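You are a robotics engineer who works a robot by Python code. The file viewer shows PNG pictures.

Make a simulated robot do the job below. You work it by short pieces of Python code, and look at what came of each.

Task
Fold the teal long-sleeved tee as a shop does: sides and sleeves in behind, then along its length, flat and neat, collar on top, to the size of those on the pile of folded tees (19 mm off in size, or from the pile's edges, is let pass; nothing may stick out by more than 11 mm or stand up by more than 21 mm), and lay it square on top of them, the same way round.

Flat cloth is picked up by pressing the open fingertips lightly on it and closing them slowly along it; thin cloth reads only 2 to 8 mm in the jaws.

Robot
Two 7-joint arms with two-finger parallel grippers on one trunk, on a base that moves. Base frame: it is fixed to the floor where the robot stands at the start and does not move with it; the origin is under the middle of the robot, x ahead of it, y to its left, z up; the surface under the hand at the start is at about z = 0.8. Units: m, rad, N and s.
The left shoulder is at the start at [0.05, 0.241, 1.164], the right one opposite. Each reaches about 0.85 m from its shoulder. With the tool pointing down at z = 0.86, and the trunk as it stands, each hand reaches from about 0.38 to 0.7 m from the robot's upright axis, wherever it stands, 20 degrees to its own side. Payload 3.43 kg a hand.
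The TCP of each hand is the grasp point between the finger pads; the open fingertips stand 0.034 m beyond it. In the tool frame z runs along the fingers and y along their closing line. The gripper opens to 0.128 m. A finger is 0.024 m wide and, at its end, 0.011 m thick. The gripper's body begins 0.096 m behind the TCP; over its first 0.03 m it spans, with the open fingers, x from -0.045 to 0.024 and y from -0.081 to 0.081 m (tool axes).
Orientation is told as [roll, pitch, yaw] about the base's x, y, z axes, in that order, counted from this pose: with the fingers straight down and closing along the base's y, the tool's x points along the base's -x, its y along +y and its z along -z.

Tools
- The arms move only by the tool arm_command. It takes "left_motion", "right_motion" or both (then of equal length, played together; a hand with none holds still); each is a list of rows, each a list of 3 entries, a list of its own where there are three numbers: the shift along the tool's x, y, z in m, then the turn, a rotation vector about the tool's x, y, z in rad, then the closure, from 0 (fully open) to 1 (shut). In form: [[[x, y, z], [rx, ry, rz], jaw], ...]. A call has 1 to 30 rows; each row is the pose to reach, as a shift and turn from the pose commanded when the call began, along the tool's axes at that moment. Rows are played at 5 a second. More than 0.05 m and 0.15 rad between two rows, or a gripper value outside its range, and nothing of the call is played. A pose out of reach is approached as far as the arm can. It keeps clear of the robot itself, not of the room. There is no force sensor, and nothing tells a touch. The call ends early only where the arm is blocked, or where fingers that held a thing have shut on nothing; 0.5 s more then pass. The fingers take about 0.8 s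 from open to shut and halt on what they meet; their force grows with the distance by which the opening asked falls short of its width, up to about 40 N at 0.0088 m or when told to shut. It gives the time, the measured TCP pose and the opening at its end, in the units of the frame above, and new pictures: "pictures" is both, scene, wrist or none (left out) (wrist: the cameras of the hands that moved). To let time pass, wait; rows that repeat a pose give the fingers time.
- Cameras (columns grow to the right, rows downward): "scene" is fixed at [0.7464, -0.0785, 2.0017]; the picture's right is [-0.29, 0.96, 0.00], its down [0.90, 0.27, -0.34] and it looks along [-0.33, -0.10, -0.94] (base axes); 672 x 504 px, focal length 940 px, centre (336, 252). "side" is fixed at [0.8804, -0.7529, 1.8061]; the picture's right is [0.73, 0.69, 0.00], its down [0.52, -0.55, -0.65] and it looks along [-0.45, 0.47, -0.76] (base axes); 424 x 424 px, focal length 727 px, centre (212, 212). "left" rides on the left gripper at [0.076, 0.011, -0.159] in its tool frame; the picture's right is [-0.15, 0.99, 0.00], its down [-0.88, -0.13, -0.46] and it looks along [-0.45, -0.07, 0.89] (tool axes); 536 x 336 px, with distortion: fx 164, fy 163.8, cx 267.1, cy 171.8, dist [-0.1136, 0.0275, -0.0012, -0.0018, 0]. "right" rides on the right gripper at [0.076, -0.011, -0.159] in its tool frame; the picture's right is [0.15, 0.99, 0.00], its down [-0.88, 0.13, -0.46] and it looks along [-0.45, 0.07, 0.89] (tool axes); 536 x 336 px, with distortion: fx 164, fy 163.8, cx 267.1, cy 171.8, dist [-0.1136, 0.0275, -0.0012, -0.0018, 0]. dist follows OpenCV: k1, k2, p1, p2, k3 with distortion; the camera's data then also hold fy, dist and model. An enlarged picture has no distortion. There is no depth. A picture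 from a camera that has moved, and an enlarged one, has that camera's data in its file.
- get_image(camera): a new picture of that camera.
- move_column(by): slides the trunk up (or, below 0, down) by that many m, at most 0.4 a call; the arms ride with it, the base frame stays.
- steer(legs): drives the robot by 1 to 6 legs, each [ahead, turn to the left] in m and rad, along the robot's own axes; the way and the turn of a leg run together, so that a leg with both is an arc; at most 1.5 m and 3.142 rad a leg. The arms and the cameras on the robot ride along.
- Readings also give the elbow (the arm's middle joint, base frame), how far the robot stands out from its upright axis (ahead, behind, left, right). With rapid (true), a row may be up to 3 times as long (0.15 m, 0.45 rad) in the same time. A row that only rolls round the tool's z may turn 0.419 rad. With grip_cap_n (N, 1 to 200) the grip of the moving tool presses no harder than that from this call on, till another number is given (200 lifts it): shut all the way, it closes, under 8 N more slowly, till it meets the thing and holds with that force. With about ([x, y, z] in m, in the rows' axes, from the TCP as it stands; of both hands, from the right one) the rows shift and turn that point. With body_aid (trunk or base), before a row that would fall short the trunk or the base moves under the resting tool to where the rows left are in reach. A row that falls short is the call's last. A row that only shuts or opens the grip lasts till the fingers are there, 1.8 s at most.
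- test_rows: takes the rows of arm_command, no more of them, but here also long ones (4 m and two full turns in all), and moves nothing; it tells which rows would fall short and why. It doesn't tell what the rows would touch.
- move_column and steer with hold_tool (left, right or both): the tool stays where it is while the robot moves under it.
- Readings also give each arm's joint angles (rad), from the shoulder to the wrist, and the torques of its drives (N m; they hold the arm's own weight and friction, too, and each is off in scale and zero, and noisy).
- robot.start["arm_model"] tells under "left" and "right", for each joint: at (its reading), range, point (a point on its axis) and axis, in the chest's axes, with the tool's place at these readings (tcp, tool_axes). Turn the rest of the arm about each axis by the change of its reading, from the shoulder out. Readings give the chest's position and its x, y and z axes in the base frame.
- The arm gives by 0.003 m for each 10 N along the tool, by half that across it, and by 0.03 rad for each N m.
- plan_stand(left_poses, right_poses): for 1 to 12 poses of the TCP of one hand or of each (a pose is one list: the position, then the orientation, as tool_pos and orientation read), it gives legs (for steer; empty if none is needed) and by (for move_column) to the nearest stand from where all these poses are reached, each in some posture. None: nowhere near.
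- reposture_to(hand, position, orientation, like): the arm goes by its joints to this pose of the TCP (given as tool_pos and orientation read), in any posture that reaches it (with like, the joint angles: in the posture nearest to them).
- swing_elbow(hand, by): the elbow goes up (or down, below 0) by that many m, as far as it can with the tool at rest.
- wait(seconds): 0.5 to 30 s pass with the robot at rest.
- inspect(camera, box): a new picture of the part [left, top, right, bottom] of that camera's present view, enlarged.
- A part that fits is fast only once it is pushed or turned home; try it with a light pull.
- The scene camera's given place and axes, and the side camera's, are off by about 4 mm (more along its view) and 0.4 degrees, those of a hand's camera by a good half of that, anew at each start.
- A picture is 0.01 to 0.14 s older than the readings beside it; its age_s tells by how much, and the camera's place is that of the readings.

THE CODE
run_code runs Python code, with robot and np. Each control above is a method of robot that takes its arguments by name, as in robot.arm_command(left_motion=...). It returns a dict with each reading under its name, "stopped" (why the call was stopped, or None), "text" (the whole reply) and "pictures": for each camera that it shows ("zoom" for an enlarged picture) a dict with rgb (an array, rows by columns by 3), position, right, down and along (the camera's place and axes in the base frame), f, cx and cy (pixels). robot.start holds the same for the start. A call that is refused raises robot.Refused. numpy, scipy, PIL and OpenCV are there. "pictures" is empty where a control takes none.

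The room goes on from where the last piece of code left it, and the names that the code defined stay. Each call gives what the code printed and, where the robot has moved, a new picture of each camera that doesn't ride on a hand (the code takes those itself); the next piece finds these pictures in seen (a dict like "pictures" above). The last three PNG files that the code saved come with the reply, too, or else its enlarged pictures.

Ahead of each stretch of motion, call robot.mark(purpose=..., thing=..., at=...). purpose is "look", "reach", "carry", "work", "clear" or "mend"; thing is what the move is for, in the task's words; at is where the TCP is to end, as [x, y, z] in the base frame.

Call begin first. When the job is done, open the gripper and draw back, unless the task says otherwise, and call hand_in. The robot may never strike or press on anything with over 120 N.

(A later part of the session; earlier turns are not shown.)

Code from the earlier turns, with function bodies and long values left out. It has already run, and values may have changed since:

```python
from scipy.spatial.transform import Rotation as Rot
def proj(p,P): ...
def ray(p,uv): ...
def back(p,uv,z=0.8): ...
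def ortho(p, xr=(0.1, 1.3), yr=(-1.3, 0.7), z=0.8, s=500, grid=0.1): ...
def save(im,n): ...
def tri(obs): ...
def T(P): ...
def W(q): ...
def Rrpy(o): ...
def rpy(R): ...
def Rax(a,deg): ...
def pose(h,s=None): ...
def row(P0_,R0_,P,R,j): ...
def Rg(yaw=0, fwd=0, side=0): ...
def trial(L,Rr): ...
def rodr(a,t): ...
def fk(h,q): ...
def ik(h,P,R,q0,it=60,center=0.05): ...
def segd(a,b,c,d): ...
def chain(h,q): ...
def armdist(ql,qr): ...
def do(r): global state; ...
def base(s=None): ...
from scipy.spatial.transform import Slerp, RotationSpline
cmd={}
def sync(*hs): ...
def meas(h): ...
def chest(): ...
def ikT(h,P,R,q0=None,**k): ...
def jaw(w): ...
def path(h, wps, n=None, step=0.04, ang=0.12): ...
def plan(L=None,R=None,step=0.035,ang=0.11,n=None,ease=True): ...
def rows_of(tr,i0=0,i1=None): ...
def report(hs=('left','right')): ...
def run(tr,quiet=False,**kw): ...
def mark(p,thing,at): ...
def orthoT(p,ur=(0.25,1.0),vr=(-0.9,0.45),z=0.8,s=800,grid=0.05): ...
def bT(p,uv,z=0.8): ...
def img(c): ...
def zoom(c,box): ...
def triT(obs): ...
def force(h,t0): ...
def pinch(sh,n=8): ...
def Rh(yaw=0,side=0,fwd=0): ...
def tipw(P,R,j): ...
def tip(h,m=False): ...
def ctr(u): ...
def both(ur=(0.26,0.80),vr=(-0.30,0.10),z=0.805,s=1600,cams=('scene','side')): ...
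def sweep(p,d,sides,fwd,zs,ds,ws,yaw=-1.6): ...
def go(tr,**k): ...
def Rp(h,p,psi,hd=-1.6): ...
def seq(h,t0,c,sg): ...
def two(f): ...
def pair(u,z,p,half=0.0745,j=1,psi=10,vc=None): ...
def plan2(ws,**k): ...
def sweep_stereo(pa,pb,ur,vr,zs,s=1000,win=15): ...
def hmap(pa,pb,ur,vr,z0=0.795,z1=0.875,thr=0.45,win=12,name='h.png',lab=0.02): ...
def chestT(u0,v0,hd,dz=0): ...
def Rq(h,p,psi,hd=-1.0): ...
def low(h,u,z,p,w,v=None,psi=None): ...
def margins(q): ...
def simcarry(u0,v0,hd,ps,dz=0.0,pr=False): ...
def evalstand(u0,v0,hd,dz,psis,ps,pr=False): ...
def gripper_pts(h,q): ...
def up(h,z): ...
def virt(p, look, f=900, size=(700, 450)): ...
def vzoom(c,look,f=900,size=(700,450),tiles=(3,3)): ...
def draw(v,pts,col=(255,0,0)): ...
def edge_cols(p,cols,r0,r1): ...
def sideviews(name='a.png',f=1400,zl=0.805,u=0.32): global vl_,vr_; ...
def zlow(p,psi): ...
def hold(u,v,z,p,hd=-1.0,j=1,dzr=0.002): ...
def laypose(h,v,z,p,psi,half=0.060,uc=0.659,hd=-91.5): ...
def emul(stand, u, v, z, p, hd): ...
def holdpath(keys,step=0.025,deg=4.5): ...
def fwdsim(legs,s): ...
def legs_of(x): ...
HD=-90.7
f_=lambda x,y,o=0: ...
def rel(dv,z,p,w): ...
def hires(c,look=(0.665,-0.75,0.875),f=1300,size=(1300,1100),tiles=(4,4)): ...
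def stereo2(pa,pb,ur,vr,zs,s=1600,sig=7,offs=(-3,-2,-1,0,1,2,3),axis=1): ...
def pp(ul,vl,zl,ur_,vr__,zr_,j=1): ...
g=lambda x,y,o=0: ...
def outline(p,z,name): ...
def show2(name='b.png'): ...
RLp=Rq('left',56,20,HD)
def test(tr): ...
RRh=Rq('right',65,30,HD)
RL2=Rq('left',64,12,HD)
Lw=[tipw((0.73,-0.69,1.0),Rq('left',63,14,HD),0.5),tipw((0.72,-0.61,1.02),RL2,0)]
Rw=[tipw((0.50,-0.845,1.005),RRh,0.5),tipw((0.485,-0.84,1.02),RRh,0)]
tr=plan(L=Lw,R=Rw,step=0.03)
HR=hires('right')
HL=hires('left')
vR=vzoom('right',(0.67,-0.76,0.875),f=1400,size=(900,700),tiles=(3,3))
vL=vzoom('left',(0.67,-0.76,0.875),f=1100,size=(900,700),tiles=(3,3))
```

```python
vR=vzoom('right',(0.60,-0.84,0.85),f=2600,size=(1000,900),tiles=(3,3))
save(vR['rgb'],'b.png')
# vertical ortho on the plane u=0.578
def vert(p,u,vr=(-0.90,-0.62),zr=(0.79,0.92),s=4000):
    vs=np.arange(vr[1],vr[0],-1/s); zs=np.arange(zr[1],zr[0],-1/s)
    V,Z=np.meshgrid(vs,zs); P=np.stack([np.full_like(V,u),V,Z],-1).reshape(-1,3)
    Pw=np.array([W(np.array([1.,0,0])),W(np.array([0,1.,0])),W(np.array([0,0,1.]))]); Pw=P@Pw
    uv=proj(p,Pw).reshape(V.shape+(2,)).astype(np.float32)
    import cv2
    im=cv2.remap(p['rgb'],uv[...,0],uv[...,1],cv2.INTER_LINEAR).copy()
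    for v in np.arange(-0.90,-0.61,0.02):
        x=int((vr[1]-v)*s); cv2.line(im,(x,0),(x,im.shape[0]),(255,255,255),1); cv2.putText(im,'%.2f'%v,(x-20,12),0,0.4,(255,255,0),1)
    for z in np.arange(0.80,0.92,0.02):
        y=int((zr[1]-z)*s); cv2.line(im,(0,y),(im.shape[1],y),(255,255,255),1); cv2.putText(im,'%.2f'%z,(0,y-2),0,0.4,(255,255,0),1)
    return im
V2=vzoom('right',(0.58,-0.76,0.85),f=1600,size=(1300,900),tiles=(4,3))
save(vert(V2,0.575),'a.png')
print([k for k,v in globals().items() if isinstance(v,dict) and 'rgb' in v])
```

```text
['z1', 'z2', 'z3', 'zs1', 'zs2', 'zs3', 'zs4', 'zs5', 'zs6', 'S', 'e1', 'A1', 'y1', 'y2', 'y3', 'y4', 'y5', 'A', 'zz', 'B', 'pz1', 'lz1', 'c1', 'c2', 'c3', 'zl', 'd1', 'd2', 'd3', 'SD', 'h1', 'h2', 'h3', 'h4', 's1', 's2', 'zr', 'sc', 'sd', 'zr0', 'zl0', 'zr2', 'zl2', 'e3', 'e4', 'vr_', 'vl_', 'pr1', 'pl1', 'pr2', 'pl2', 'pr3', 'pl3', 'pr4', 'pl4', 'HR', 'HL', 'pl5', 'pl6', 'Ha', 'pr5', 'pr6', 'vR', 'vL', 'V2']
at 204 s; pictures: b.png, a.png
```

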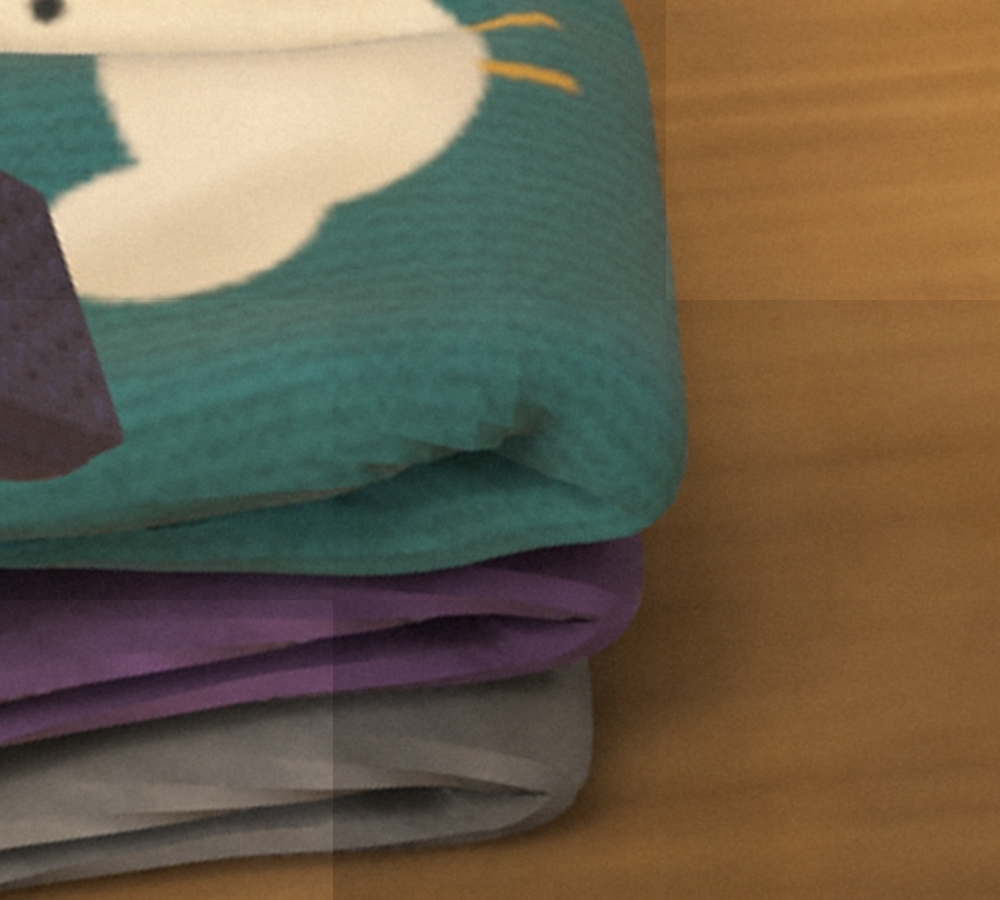

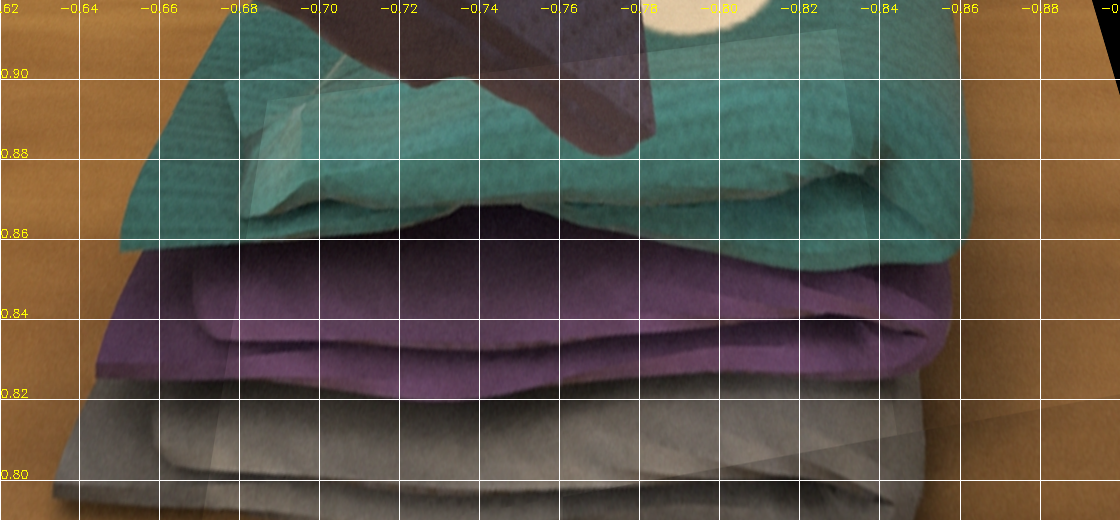

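```python
for k in ['vr_','vl_','pr1','pl1','pr2','pl2','pr3','pl3','pr4','pl4','pr5','pl5','pr6','pl6','Ha']:
    p=globals()[k]; print(k,np.round(T(p['position']),3),p['rgb'].shape)
import cv2
ims=[]
for k in ['pr1','pl1','pr2','pl2','pr3','pl3']:
    im=orthoT(globals()[k],ur=(0.52,0.82),vr=(-0.92,-0.60),z=0.84,s=1800).copy(); cv2.putText(im,k,(10,40),0,1,(255,255,255),2); ims.append(im)
save(np.vstack([np.hstack(ims[:3]),np.hstack(ims[3:])]),'a.png')
```

```text
vr_ [ 0.59  -0.866  1.046] (700, 900, 3)
vl_ [0.126 0.004 0.883] (400, 900, 3)
pr1 [ 0.146 -0.188  1.218] (332, 536, 3)
pl1 [ 0.437 -0.084  1.268] (332, 536, 3)
pr2 [ 0.446 -0.715  1.218] (332, 536, 3)
pl2 [ 0.755 -0.692  1.268] (332, 536, 3)
pr3 [ 0.453 -0.787  1.176] (332, 536, 3)
pl3 [ 0.762 -0.757  1.224] (332, 536, 3)
pr4 [ 0.442 -0.792  0.999] (332, 536, 3)
pl4 [ 0.75  -0.737  1.063] (332, 536, 3)
pr5 [ 0.445 -0.637  1.006] (332, 536, 3)
pl5 [ 0.784 -0.615  1.063] (332, 536, 3)
pr6 [ 0.445 -0.626  1.006] (332, 536, 3)
pl6 [ 0.784 -0.603  1.061] (332, 536, 3)
Ha [ 0.491 -0.771  1.097] (900, 1100, 3)
at 204 s; pictures: a.png
```

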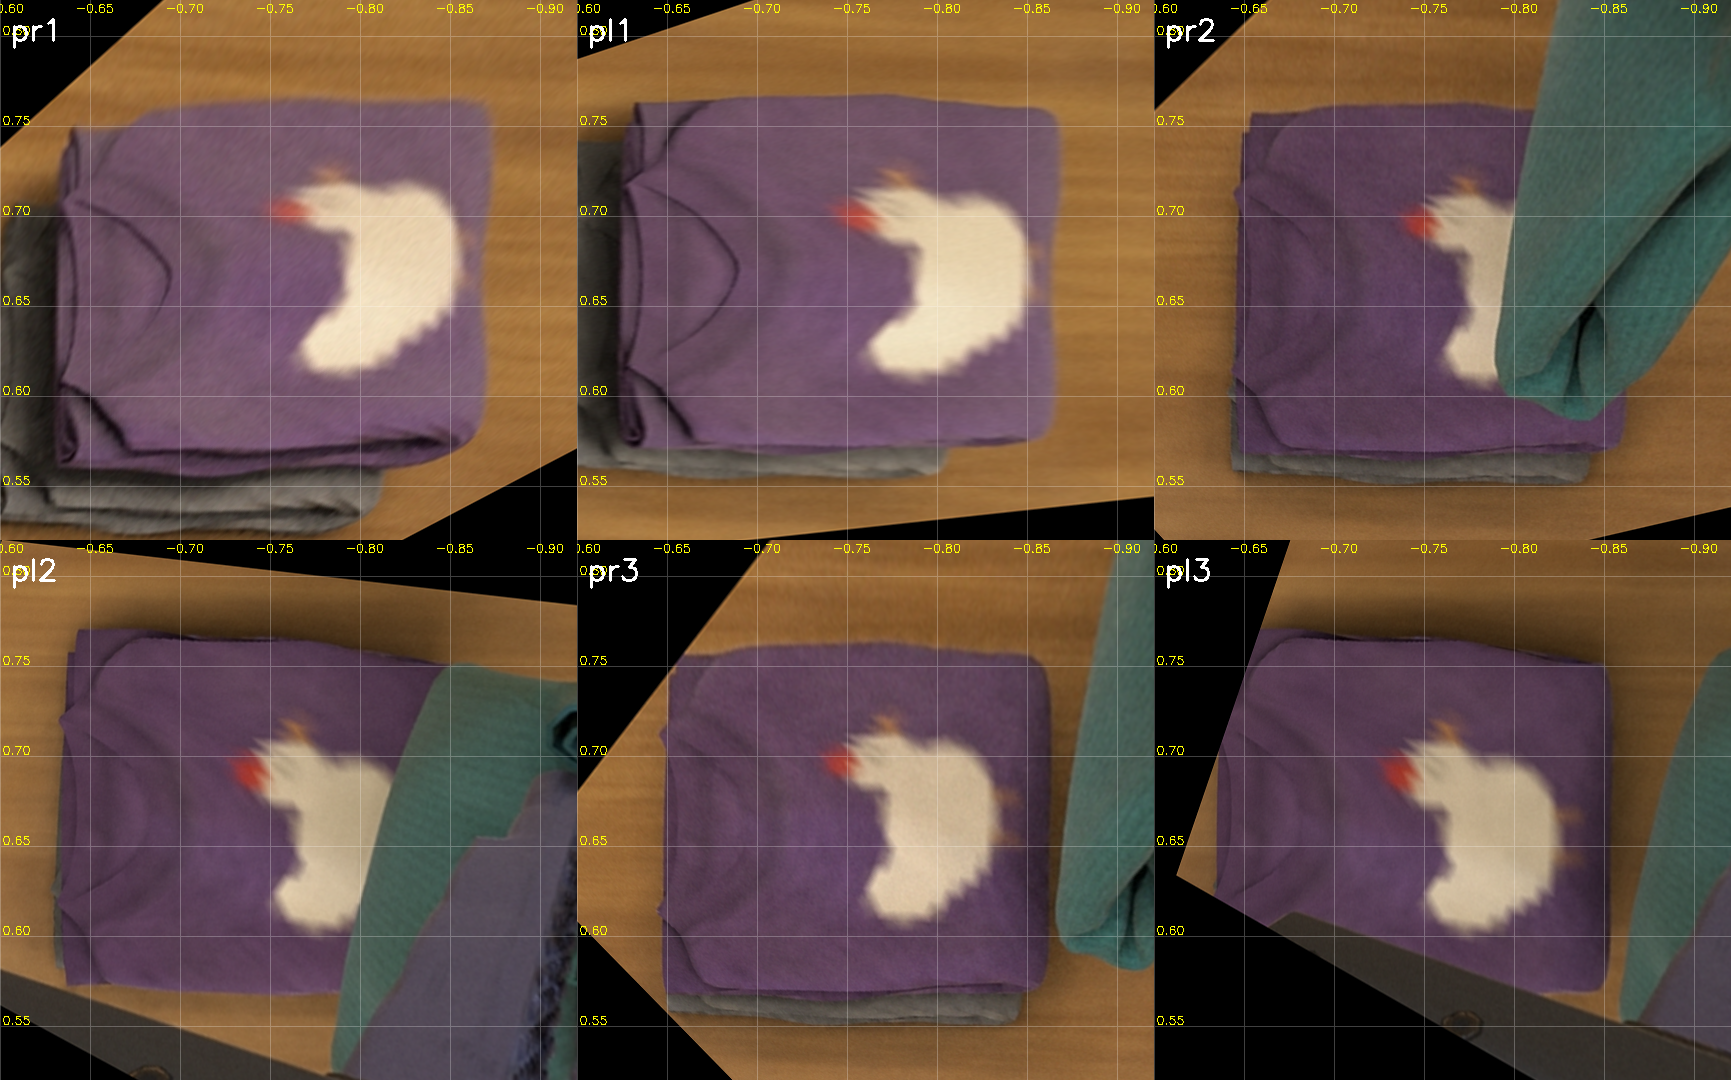

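```python
def Rpush(lean,s=-1):
    a=np.radians(lean); z=np.array([0,-np.sin(a),-np.cos(a)]); y=np.array([s,0,0.]); return np.stack([np.cross(y,z),y,z],1)
print(cmd['right'][0],np.round(cmd['right'][1],2))
print([ (np.round(j['range'],2)) for j in robot.start['arm_model']['right']['joints']] if 'joints' in robot.start['arm_model']['right'] else robot.start['arm_model']['right'].keys())
jw=jaw(0.036)
for lean in (10,16):
  for s in (-1,1):
    RP=Rpush(lean,s)
    Rm=Slerp([0,1],Rot.from_matrix([cmd['right'][1],RP]))(0.6).as_matrix()
    Rw=[tipw((0.60,-0.89,0.985),Rm,jw*0.7),tipw((0.655,-0.905,0.92),RP,jw),tipw((0.655,-0.903,0.864),RP,jw),tipw((0.655,-0.874,0.863),RP,jw)]
    print(lean,s,test(plan(R=Rw,step=0.03)))
```

```text
[ 0.4682 -0.8273  1.0467] [[-0.87  0.01  0.5 ]
 [-0.2   0.91 -0.37]
 [-0.45 -0.42 -0.78]]
dict_keys(['at', 'range', 'point', 'axis', 'slides', 'tcp', 'tool_axes'])
10 -1 (20, 'every row is in reach')
10 1 (21, 'every row is in reach')
16 -1 (20, 'every row is in reach')
16 1 (21, 'every row is in reach')
at 204 s; pictures: scene, side
```

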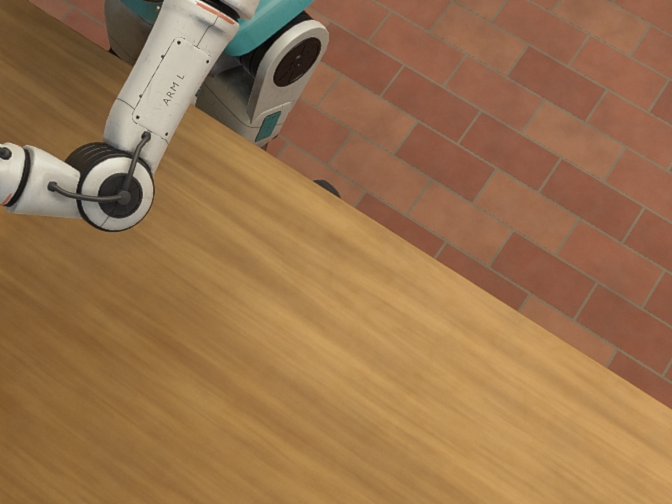

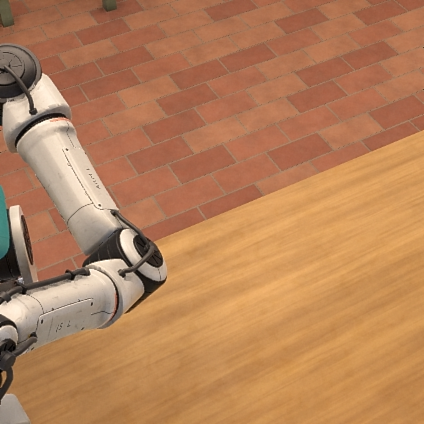

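```python
RP=Rpush(12,-1)
Rm=Slerp([0,1],Rot.from_matrix([cmd['right'][1],RP]))(0.6).as_matrix()
mark('reach','teal long-sleeved tee',tipw((0.655,-0.905,0.92),RP,jw)[0])
go(plan(R=[tipw((0.60,-0.89,0.985),Rm,jw*0.7),tipw((0.655,-0.905,0.92),RP,jw)],step=0.03))
HR=vzoom('right',(0.665,-0.83,0.86),f=1100,size=(1300,1000),tiles=(4,4))
print(T(HR['position']))
save(HR['rgb'],'b.png')
save(orthoT(HR,ur=(0.54,0.79),vr=(-0.92,-0.62),z=0.865,s=3000,grid=0.02),'a.png')
```

```text
right at [ 0.6548 -0.8976  0.9533] err mm [-0.2  0.3  0. ] ang 0.004 w 0.0363 q [1.749, 0.332, -1.852, 1.031, 1.637, -1.55, -1.161]
[ 0.665  -0.9408  1.1239]
at 207 s; pictures: scene, side, b.png, a.png
```

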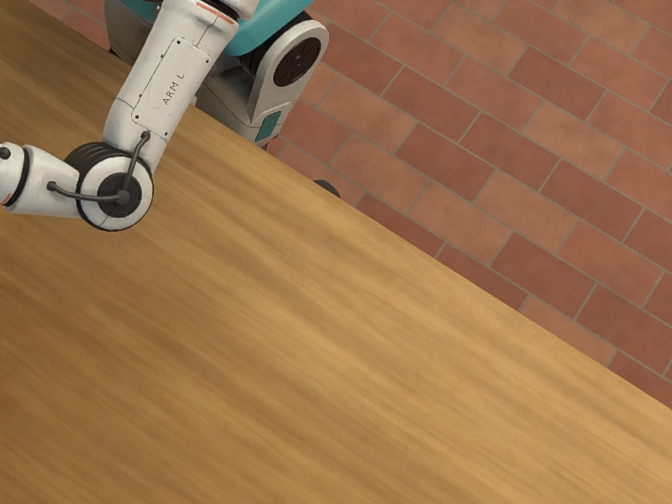

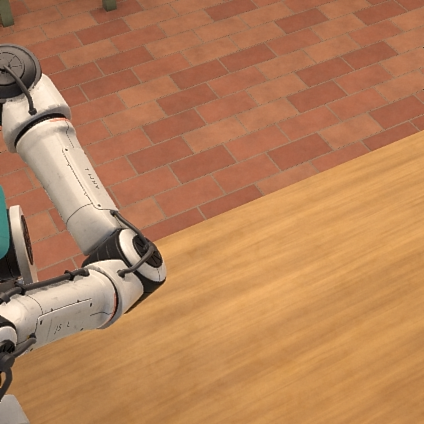

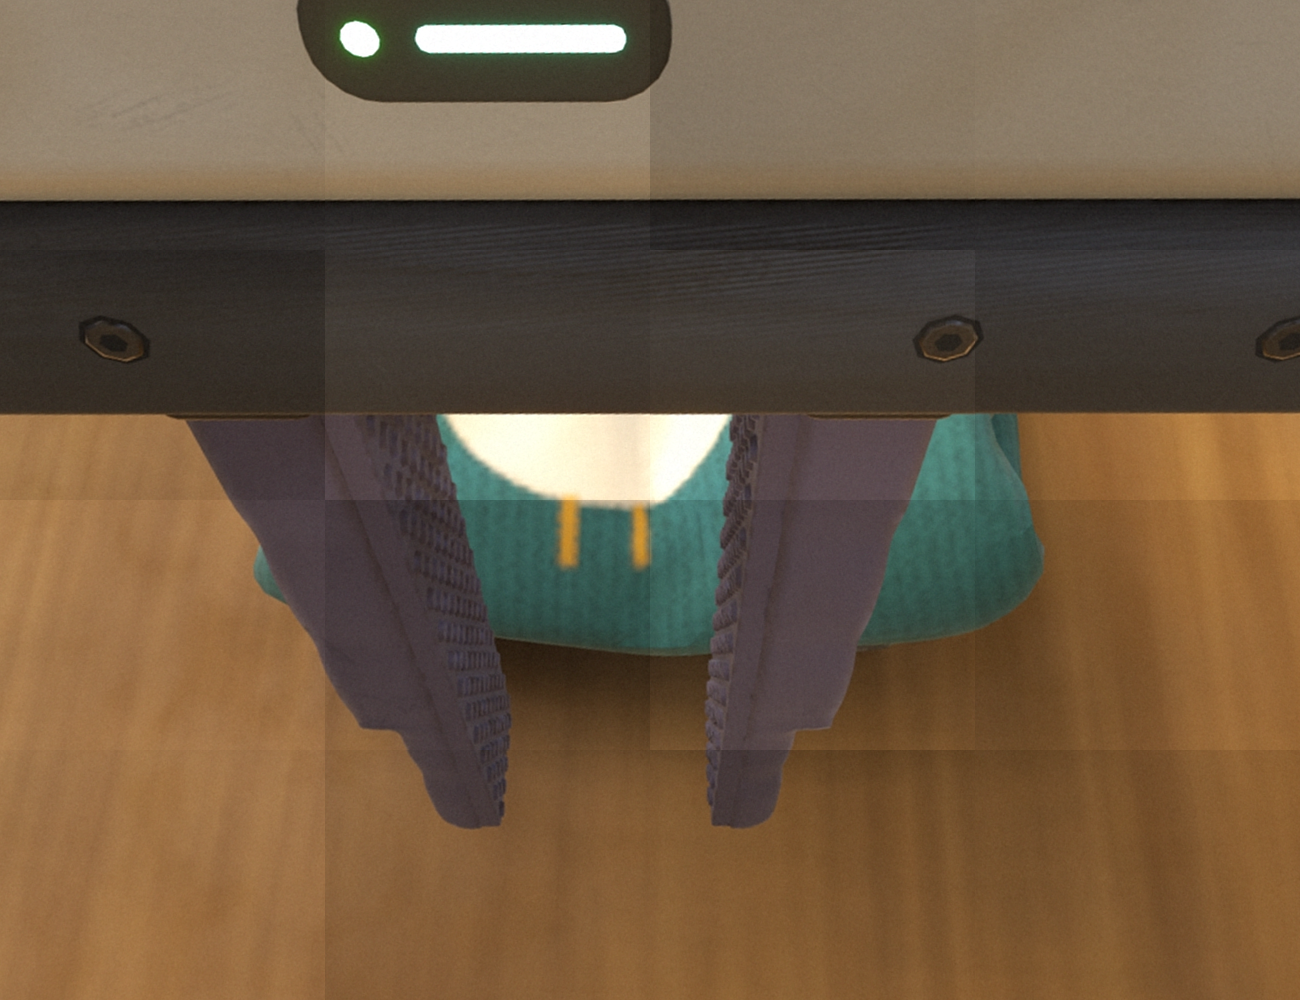

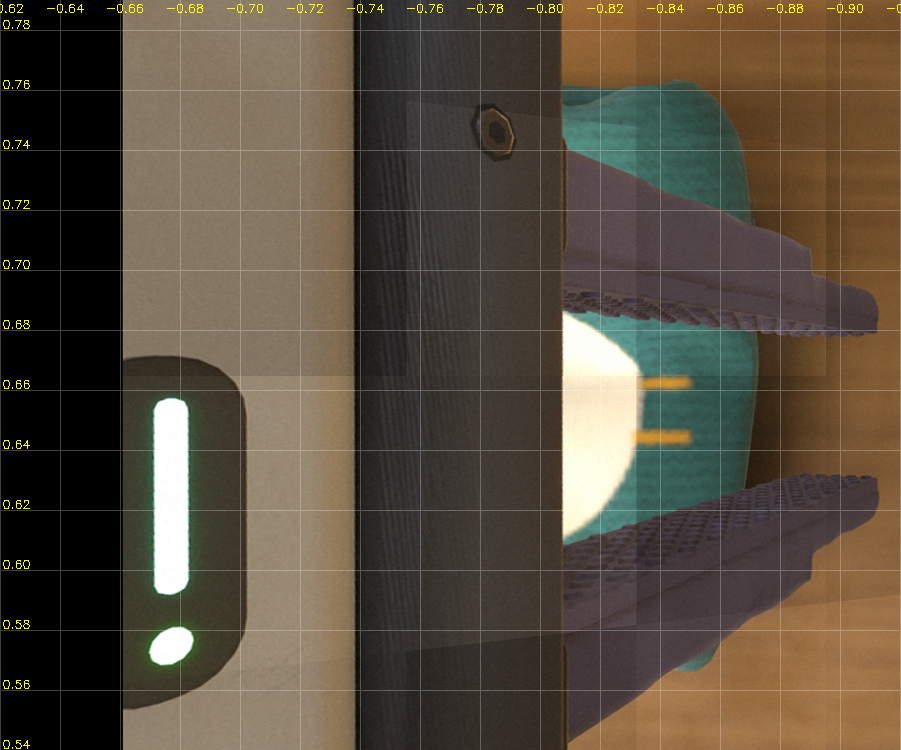

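```python
mark('work','teal long-sleeved tee',tipw((0.675,-0.873,0.862),RP,jw)[0])
go(plan(R=[tipw((0.672,-0.901,0.875),RP,jw),tipw((0.675,-0.893,0.863),RP,jw),tipw((0.675,-0.873,0.862),RP,jw)],step=0.014))
HP=vzoom('right',(0.665,-0.85,0.86),f=900,size=(1100,600),tiles=(4,2))
mark('clear','teal long-sleeved tee',tipw((0.67,-0.875,0.99),RP,0)[0])
go(plan(R=[tipw((0.675,-0.895,0.875),RP,jw),tipw((0.672,-0.895,0.93),RP,jw*0.6),tipw((0.665,-0.875,0.99),RP,0)],step=0.025))
HR=vzoom('right',(0.665,-0.83,0.86),f=1400,size=(1300,1000),tiles=(4,4))
print(T(HR['position']))
vL=vzoom('left',(0.67,-0.76,0.875),f=1100,size=(900,700),tiles=(3,3)); HL=hires('left')
save(HP['rgb'],'c.png')
save(np.hstack([HR['rgb'][150:850,200:1100],vL['rgb']]),'b.png')
save(np.hstack([orthoT(HR,ur=(0.54,0.79),vr=(-0.92,-0.72),z=0.865,s=3000,grid=0.02),orthoT(HL,ur=(0.54,0.79),vr=(-0.92,-0.62),z=0.885,s=3000,grid=0.02)]),'a.png')
```

```text
right at [ 0.6753 -0.8659  0.8958] err mm [ 0.3 -0.   0.5] ang 0.002 w 0.0363 q [1.646, 0.194, -1.892, 0.88, 1.632, -1.466, -1.159]
right at [ 0.6644 -0.8672  1.0238] err mm [-0.6  0.7  0.5] ang 0.002 w 0.1275 q [1.847, 0.227, -1.813, 0.918, 1.696, -1.674, -1.189]
[ 0.6748 -0.9103  1.1943]
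at 211 s; pictures: scene, side, c.png, b.png, a.png
```

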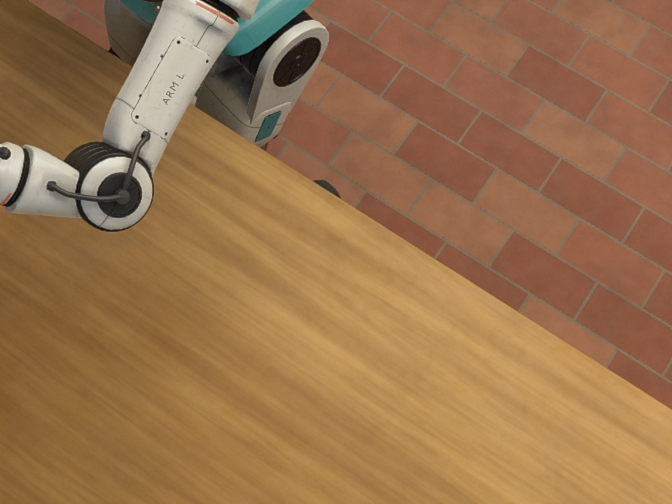

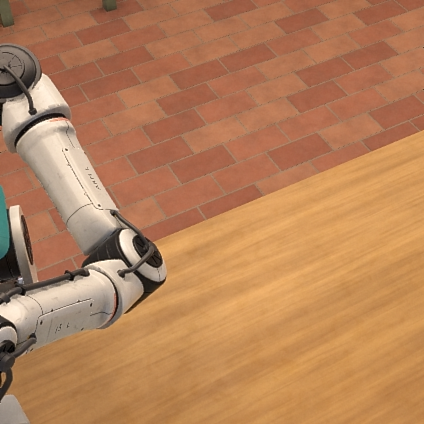

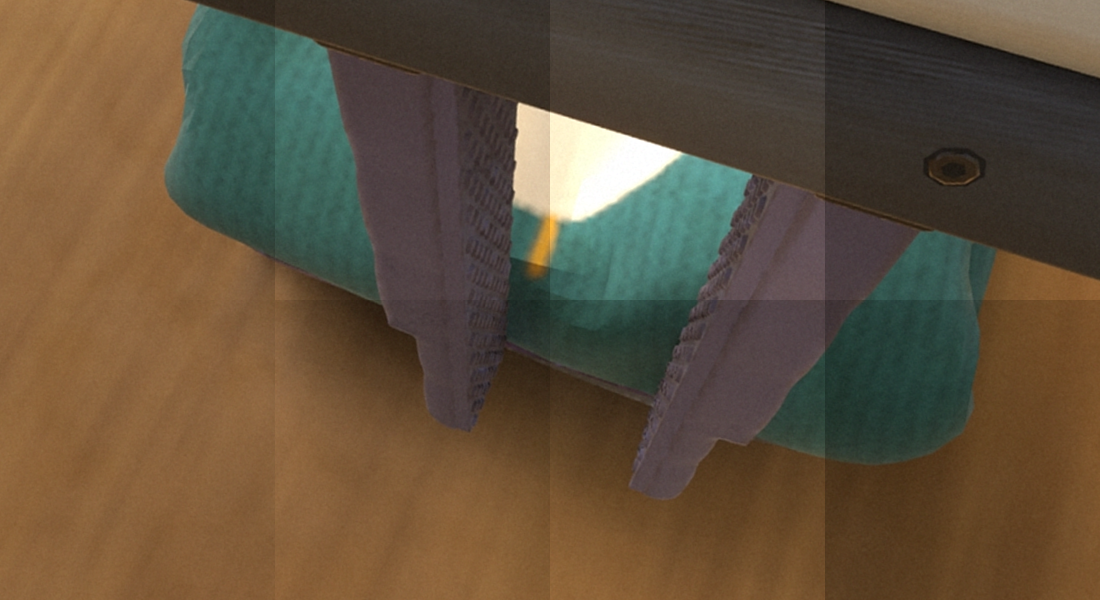

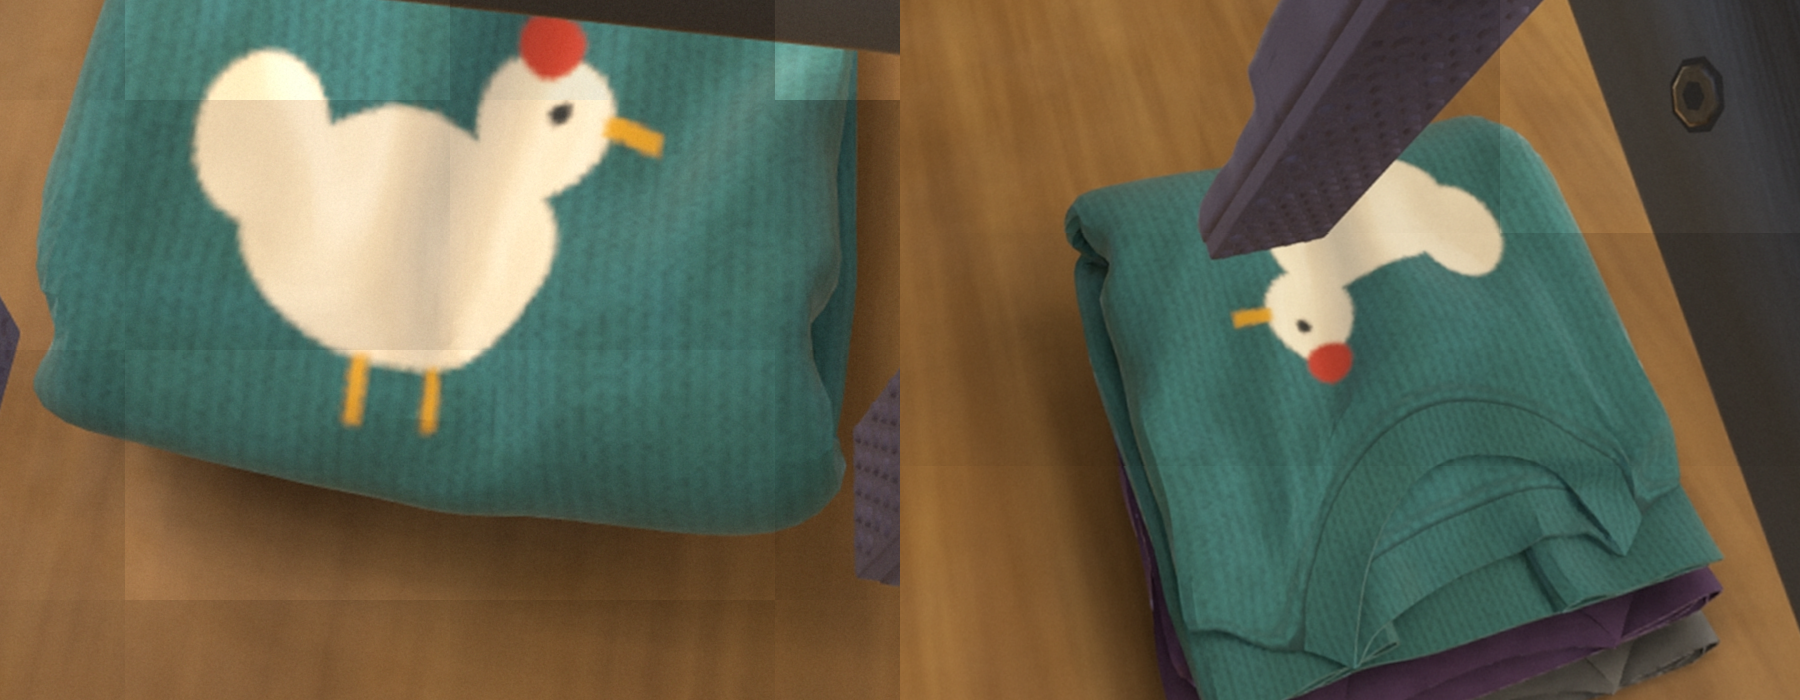

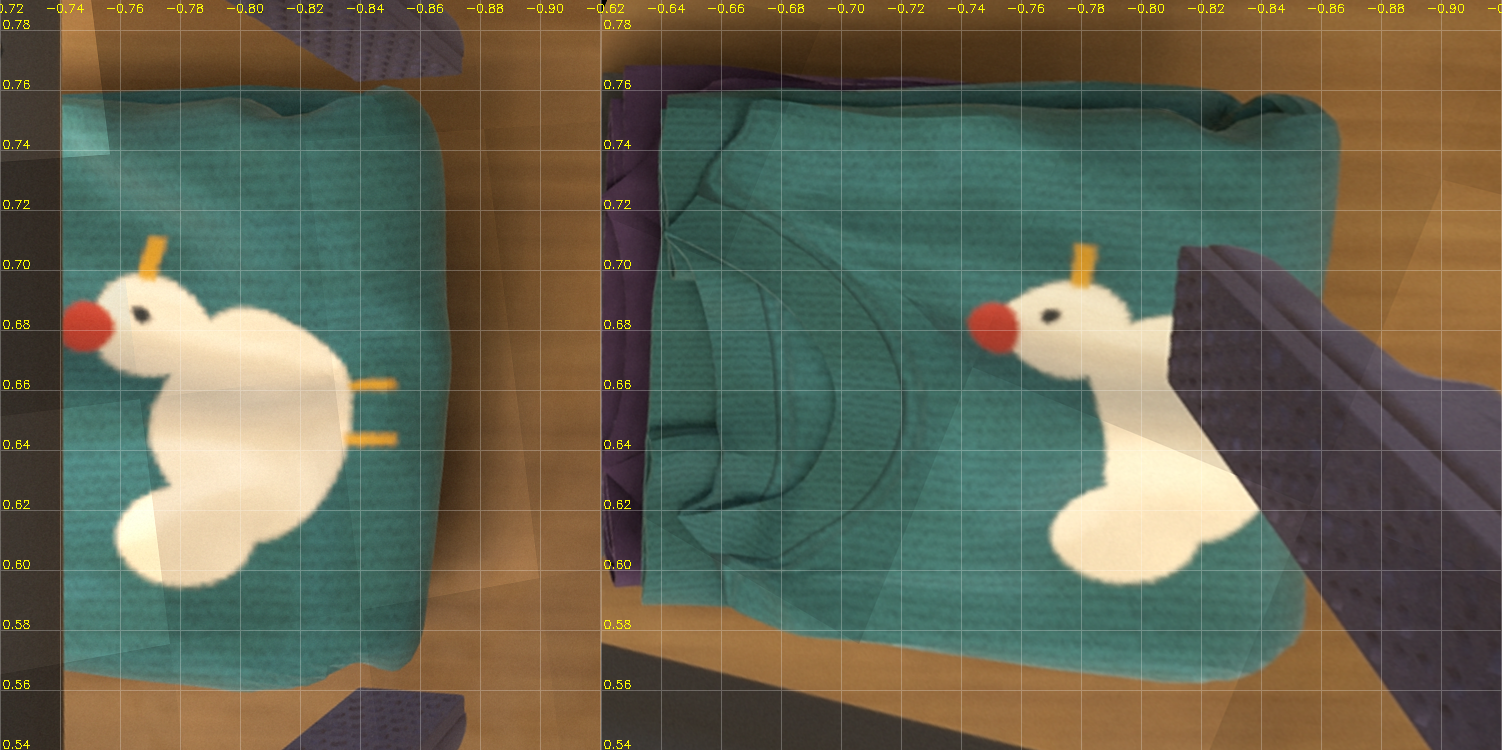

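```python
from PIL import Image as _I
c=HP['rgb'][300:450,480:700]; save(np.array(_I.fromarray(c).resize((1100,750),_I.BICUBIC)),'c.png')
for z in (0.838,0.812): print(z,np.round(bT(HP,[(580,381),(520,357),(640,404),(300,278)],z),4))
print('eye',triT([(HR,(560+200,113+150)),(vL,(403,325))]))
print('tail',triT([(HR,(262+200,48+150)),(vL,(575,275))]))
print('beak',triT([(HR,(662+200,146+150)),(vL,(334,320))]))
save(np.hstack([orthoT(HR,ur=(0.54,0.79),vr=(-0.90,-0.72),z=0.89,s=3000,grid=0.02),orthoT(HL,ur=(0.54,0.79),vr=(-0.90,-0.72),z=0.89,s=3000,grid=0.02)]),'a.png')
```

```text
0.838 [[ 0.6773 -0.8618  0.838 ]
 [ 0.6605 -0.8609  0.838 ]
 [ 0.6937 -0.8624  0.838 ]
 [ 0.5978 -0.8598  0.838 ]]
0.812 [[ 0.6764 -0.8564  0.812 ]
 [ 0.6577 -0.8554  0.812 ]
 [ 0.6946 -0.8571  0.812 ]
 [ 0.5878 -0.8542  0.812 ]]
eye (array([ 0.6844, -0.7734,  0.8805]), np.float64(0.0004))
tail (array([ 0.6139, -0.7688,  0.8867]), np.float64(0.0016))
beak (array([ 0.7088, -0.781 ,  0.8855]), np.float64(0.0004))
at 211 s; pictures: c.png, a.png
```

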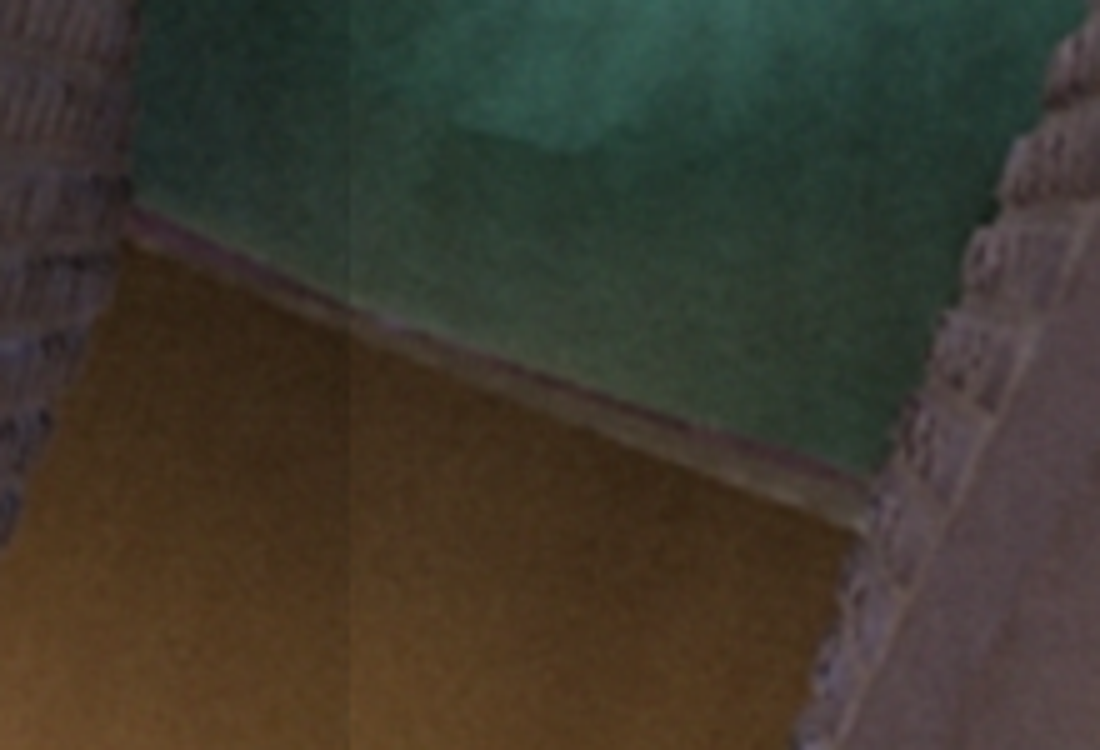

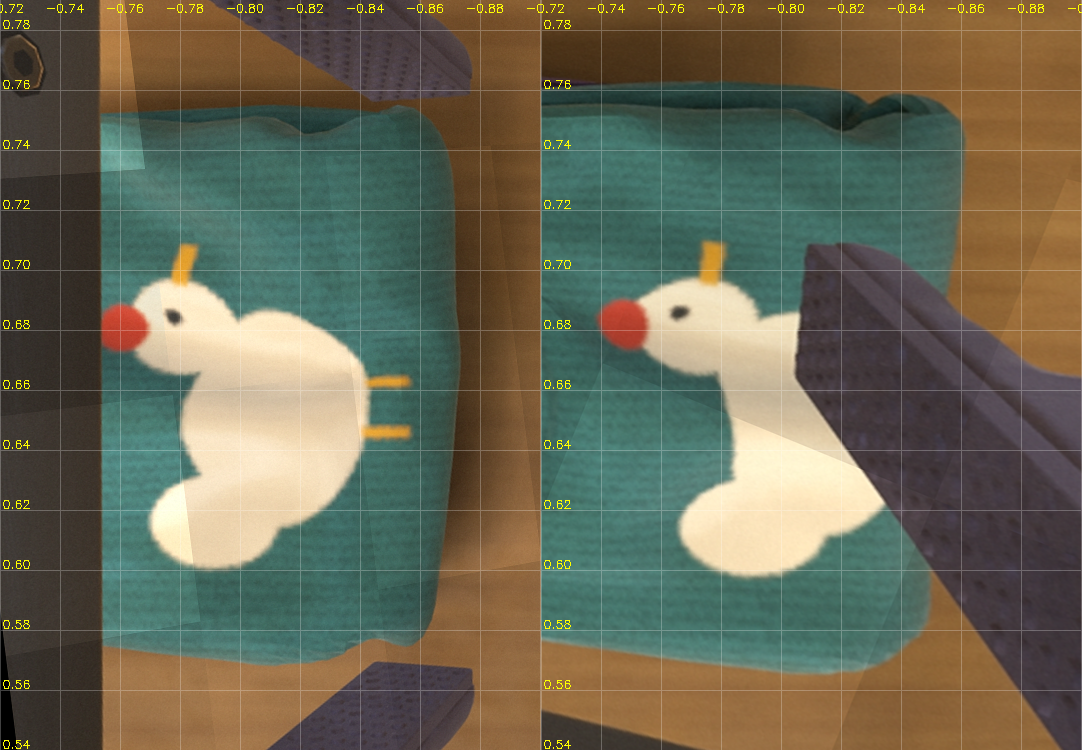

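```python
wp=tipw((0.60,-0.87,1.05),RP,0)
mark('clear','teal long-sleeved tee',wp[0])
go(plan(R=[wp],step=0.03))
vR=vzoom('right',(0.67,-0.77,0.875),f=1300,size=(900,700),tiles=(3,3))
vL=vzoom('left',(0.67,-0.76,0.875),f=1000,size=(900,700),tiles=(3,3))
save(np.hstack([vR['rgb'],vL['rgb']]),'b.png')
report()
```

```text
right at [ 0.5993 -0.8626  1.0833] err mm [-0.7  0.3  0. ] ang 0.003 w 0.1275 q [2.002, 0.407, -1.777, 1.274, 1.775, -1.768, -1.023]
left at [ 0.7128 -0.5954  1.0504] err mm [-0.3 -0.1  0.5] ang 0.005 w 0.1279 q [1.196, 0.361, -0.625, 1.506, 1.082, -1.789, -2.054]
right at [ 0.5993 -0.8626  1.0833] err mm [-0.7  0.3  0. ] ang 0.003 w 0.1275 q [2.002, 0.407, -1.777, 1.274, 1.775, -1.768, -1.023]
at 212 s; pictures: scene, side, b.png
```

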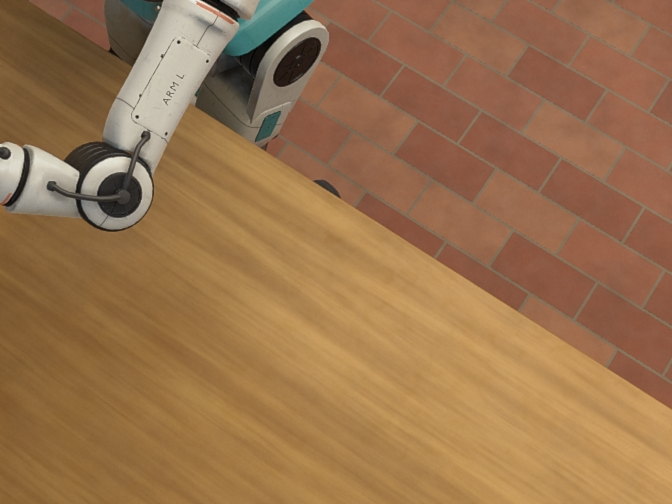

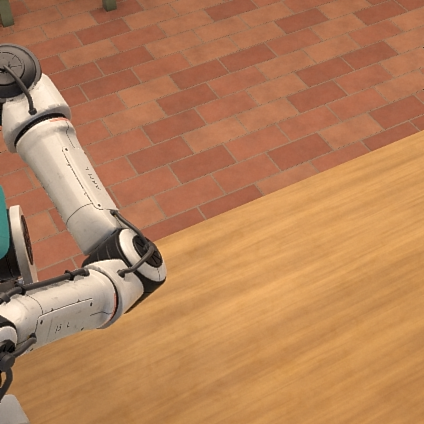

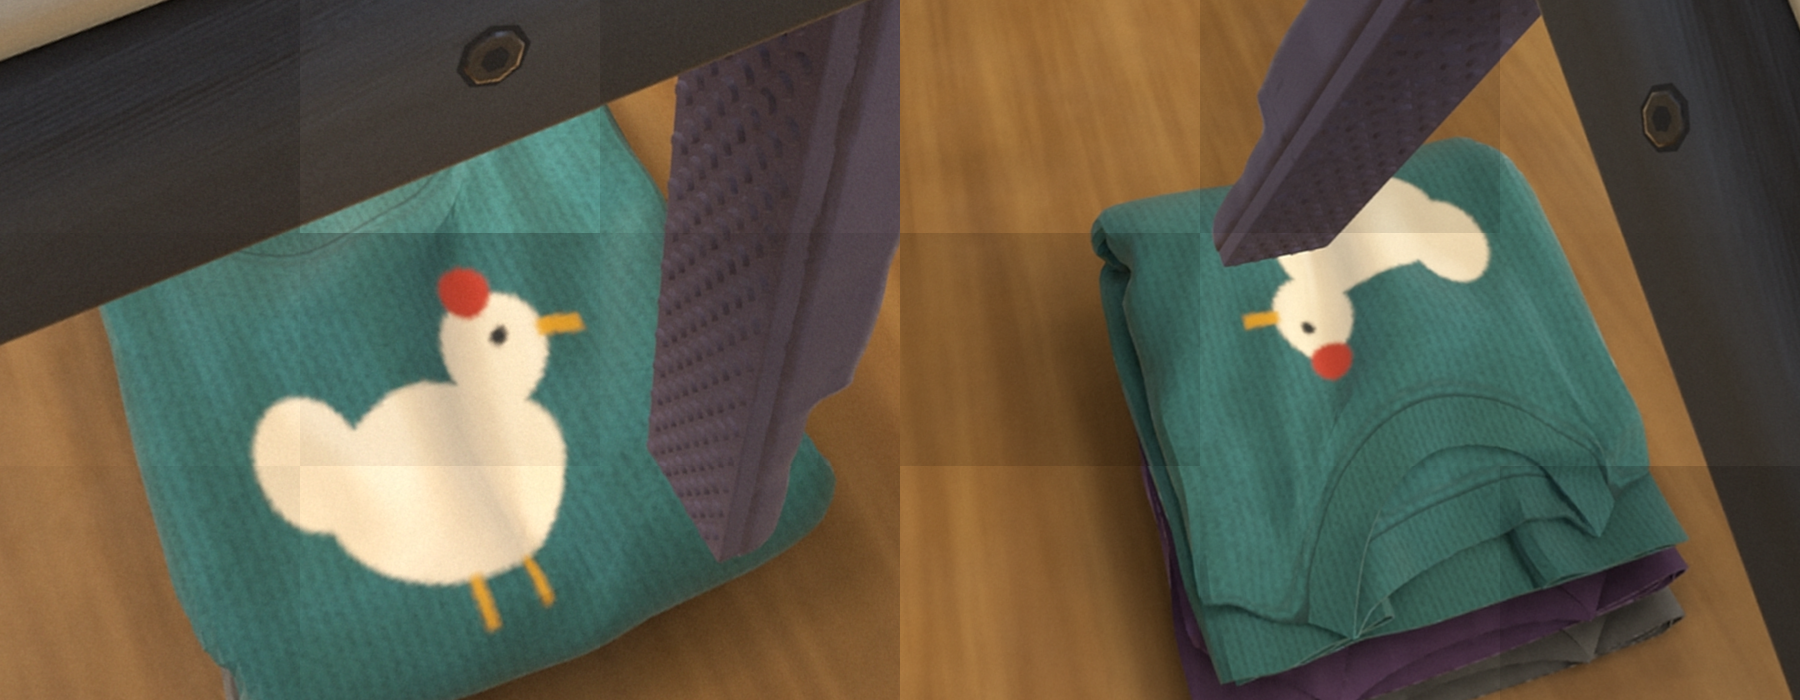

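Request:
hand_in()

```text
Handed in.
```

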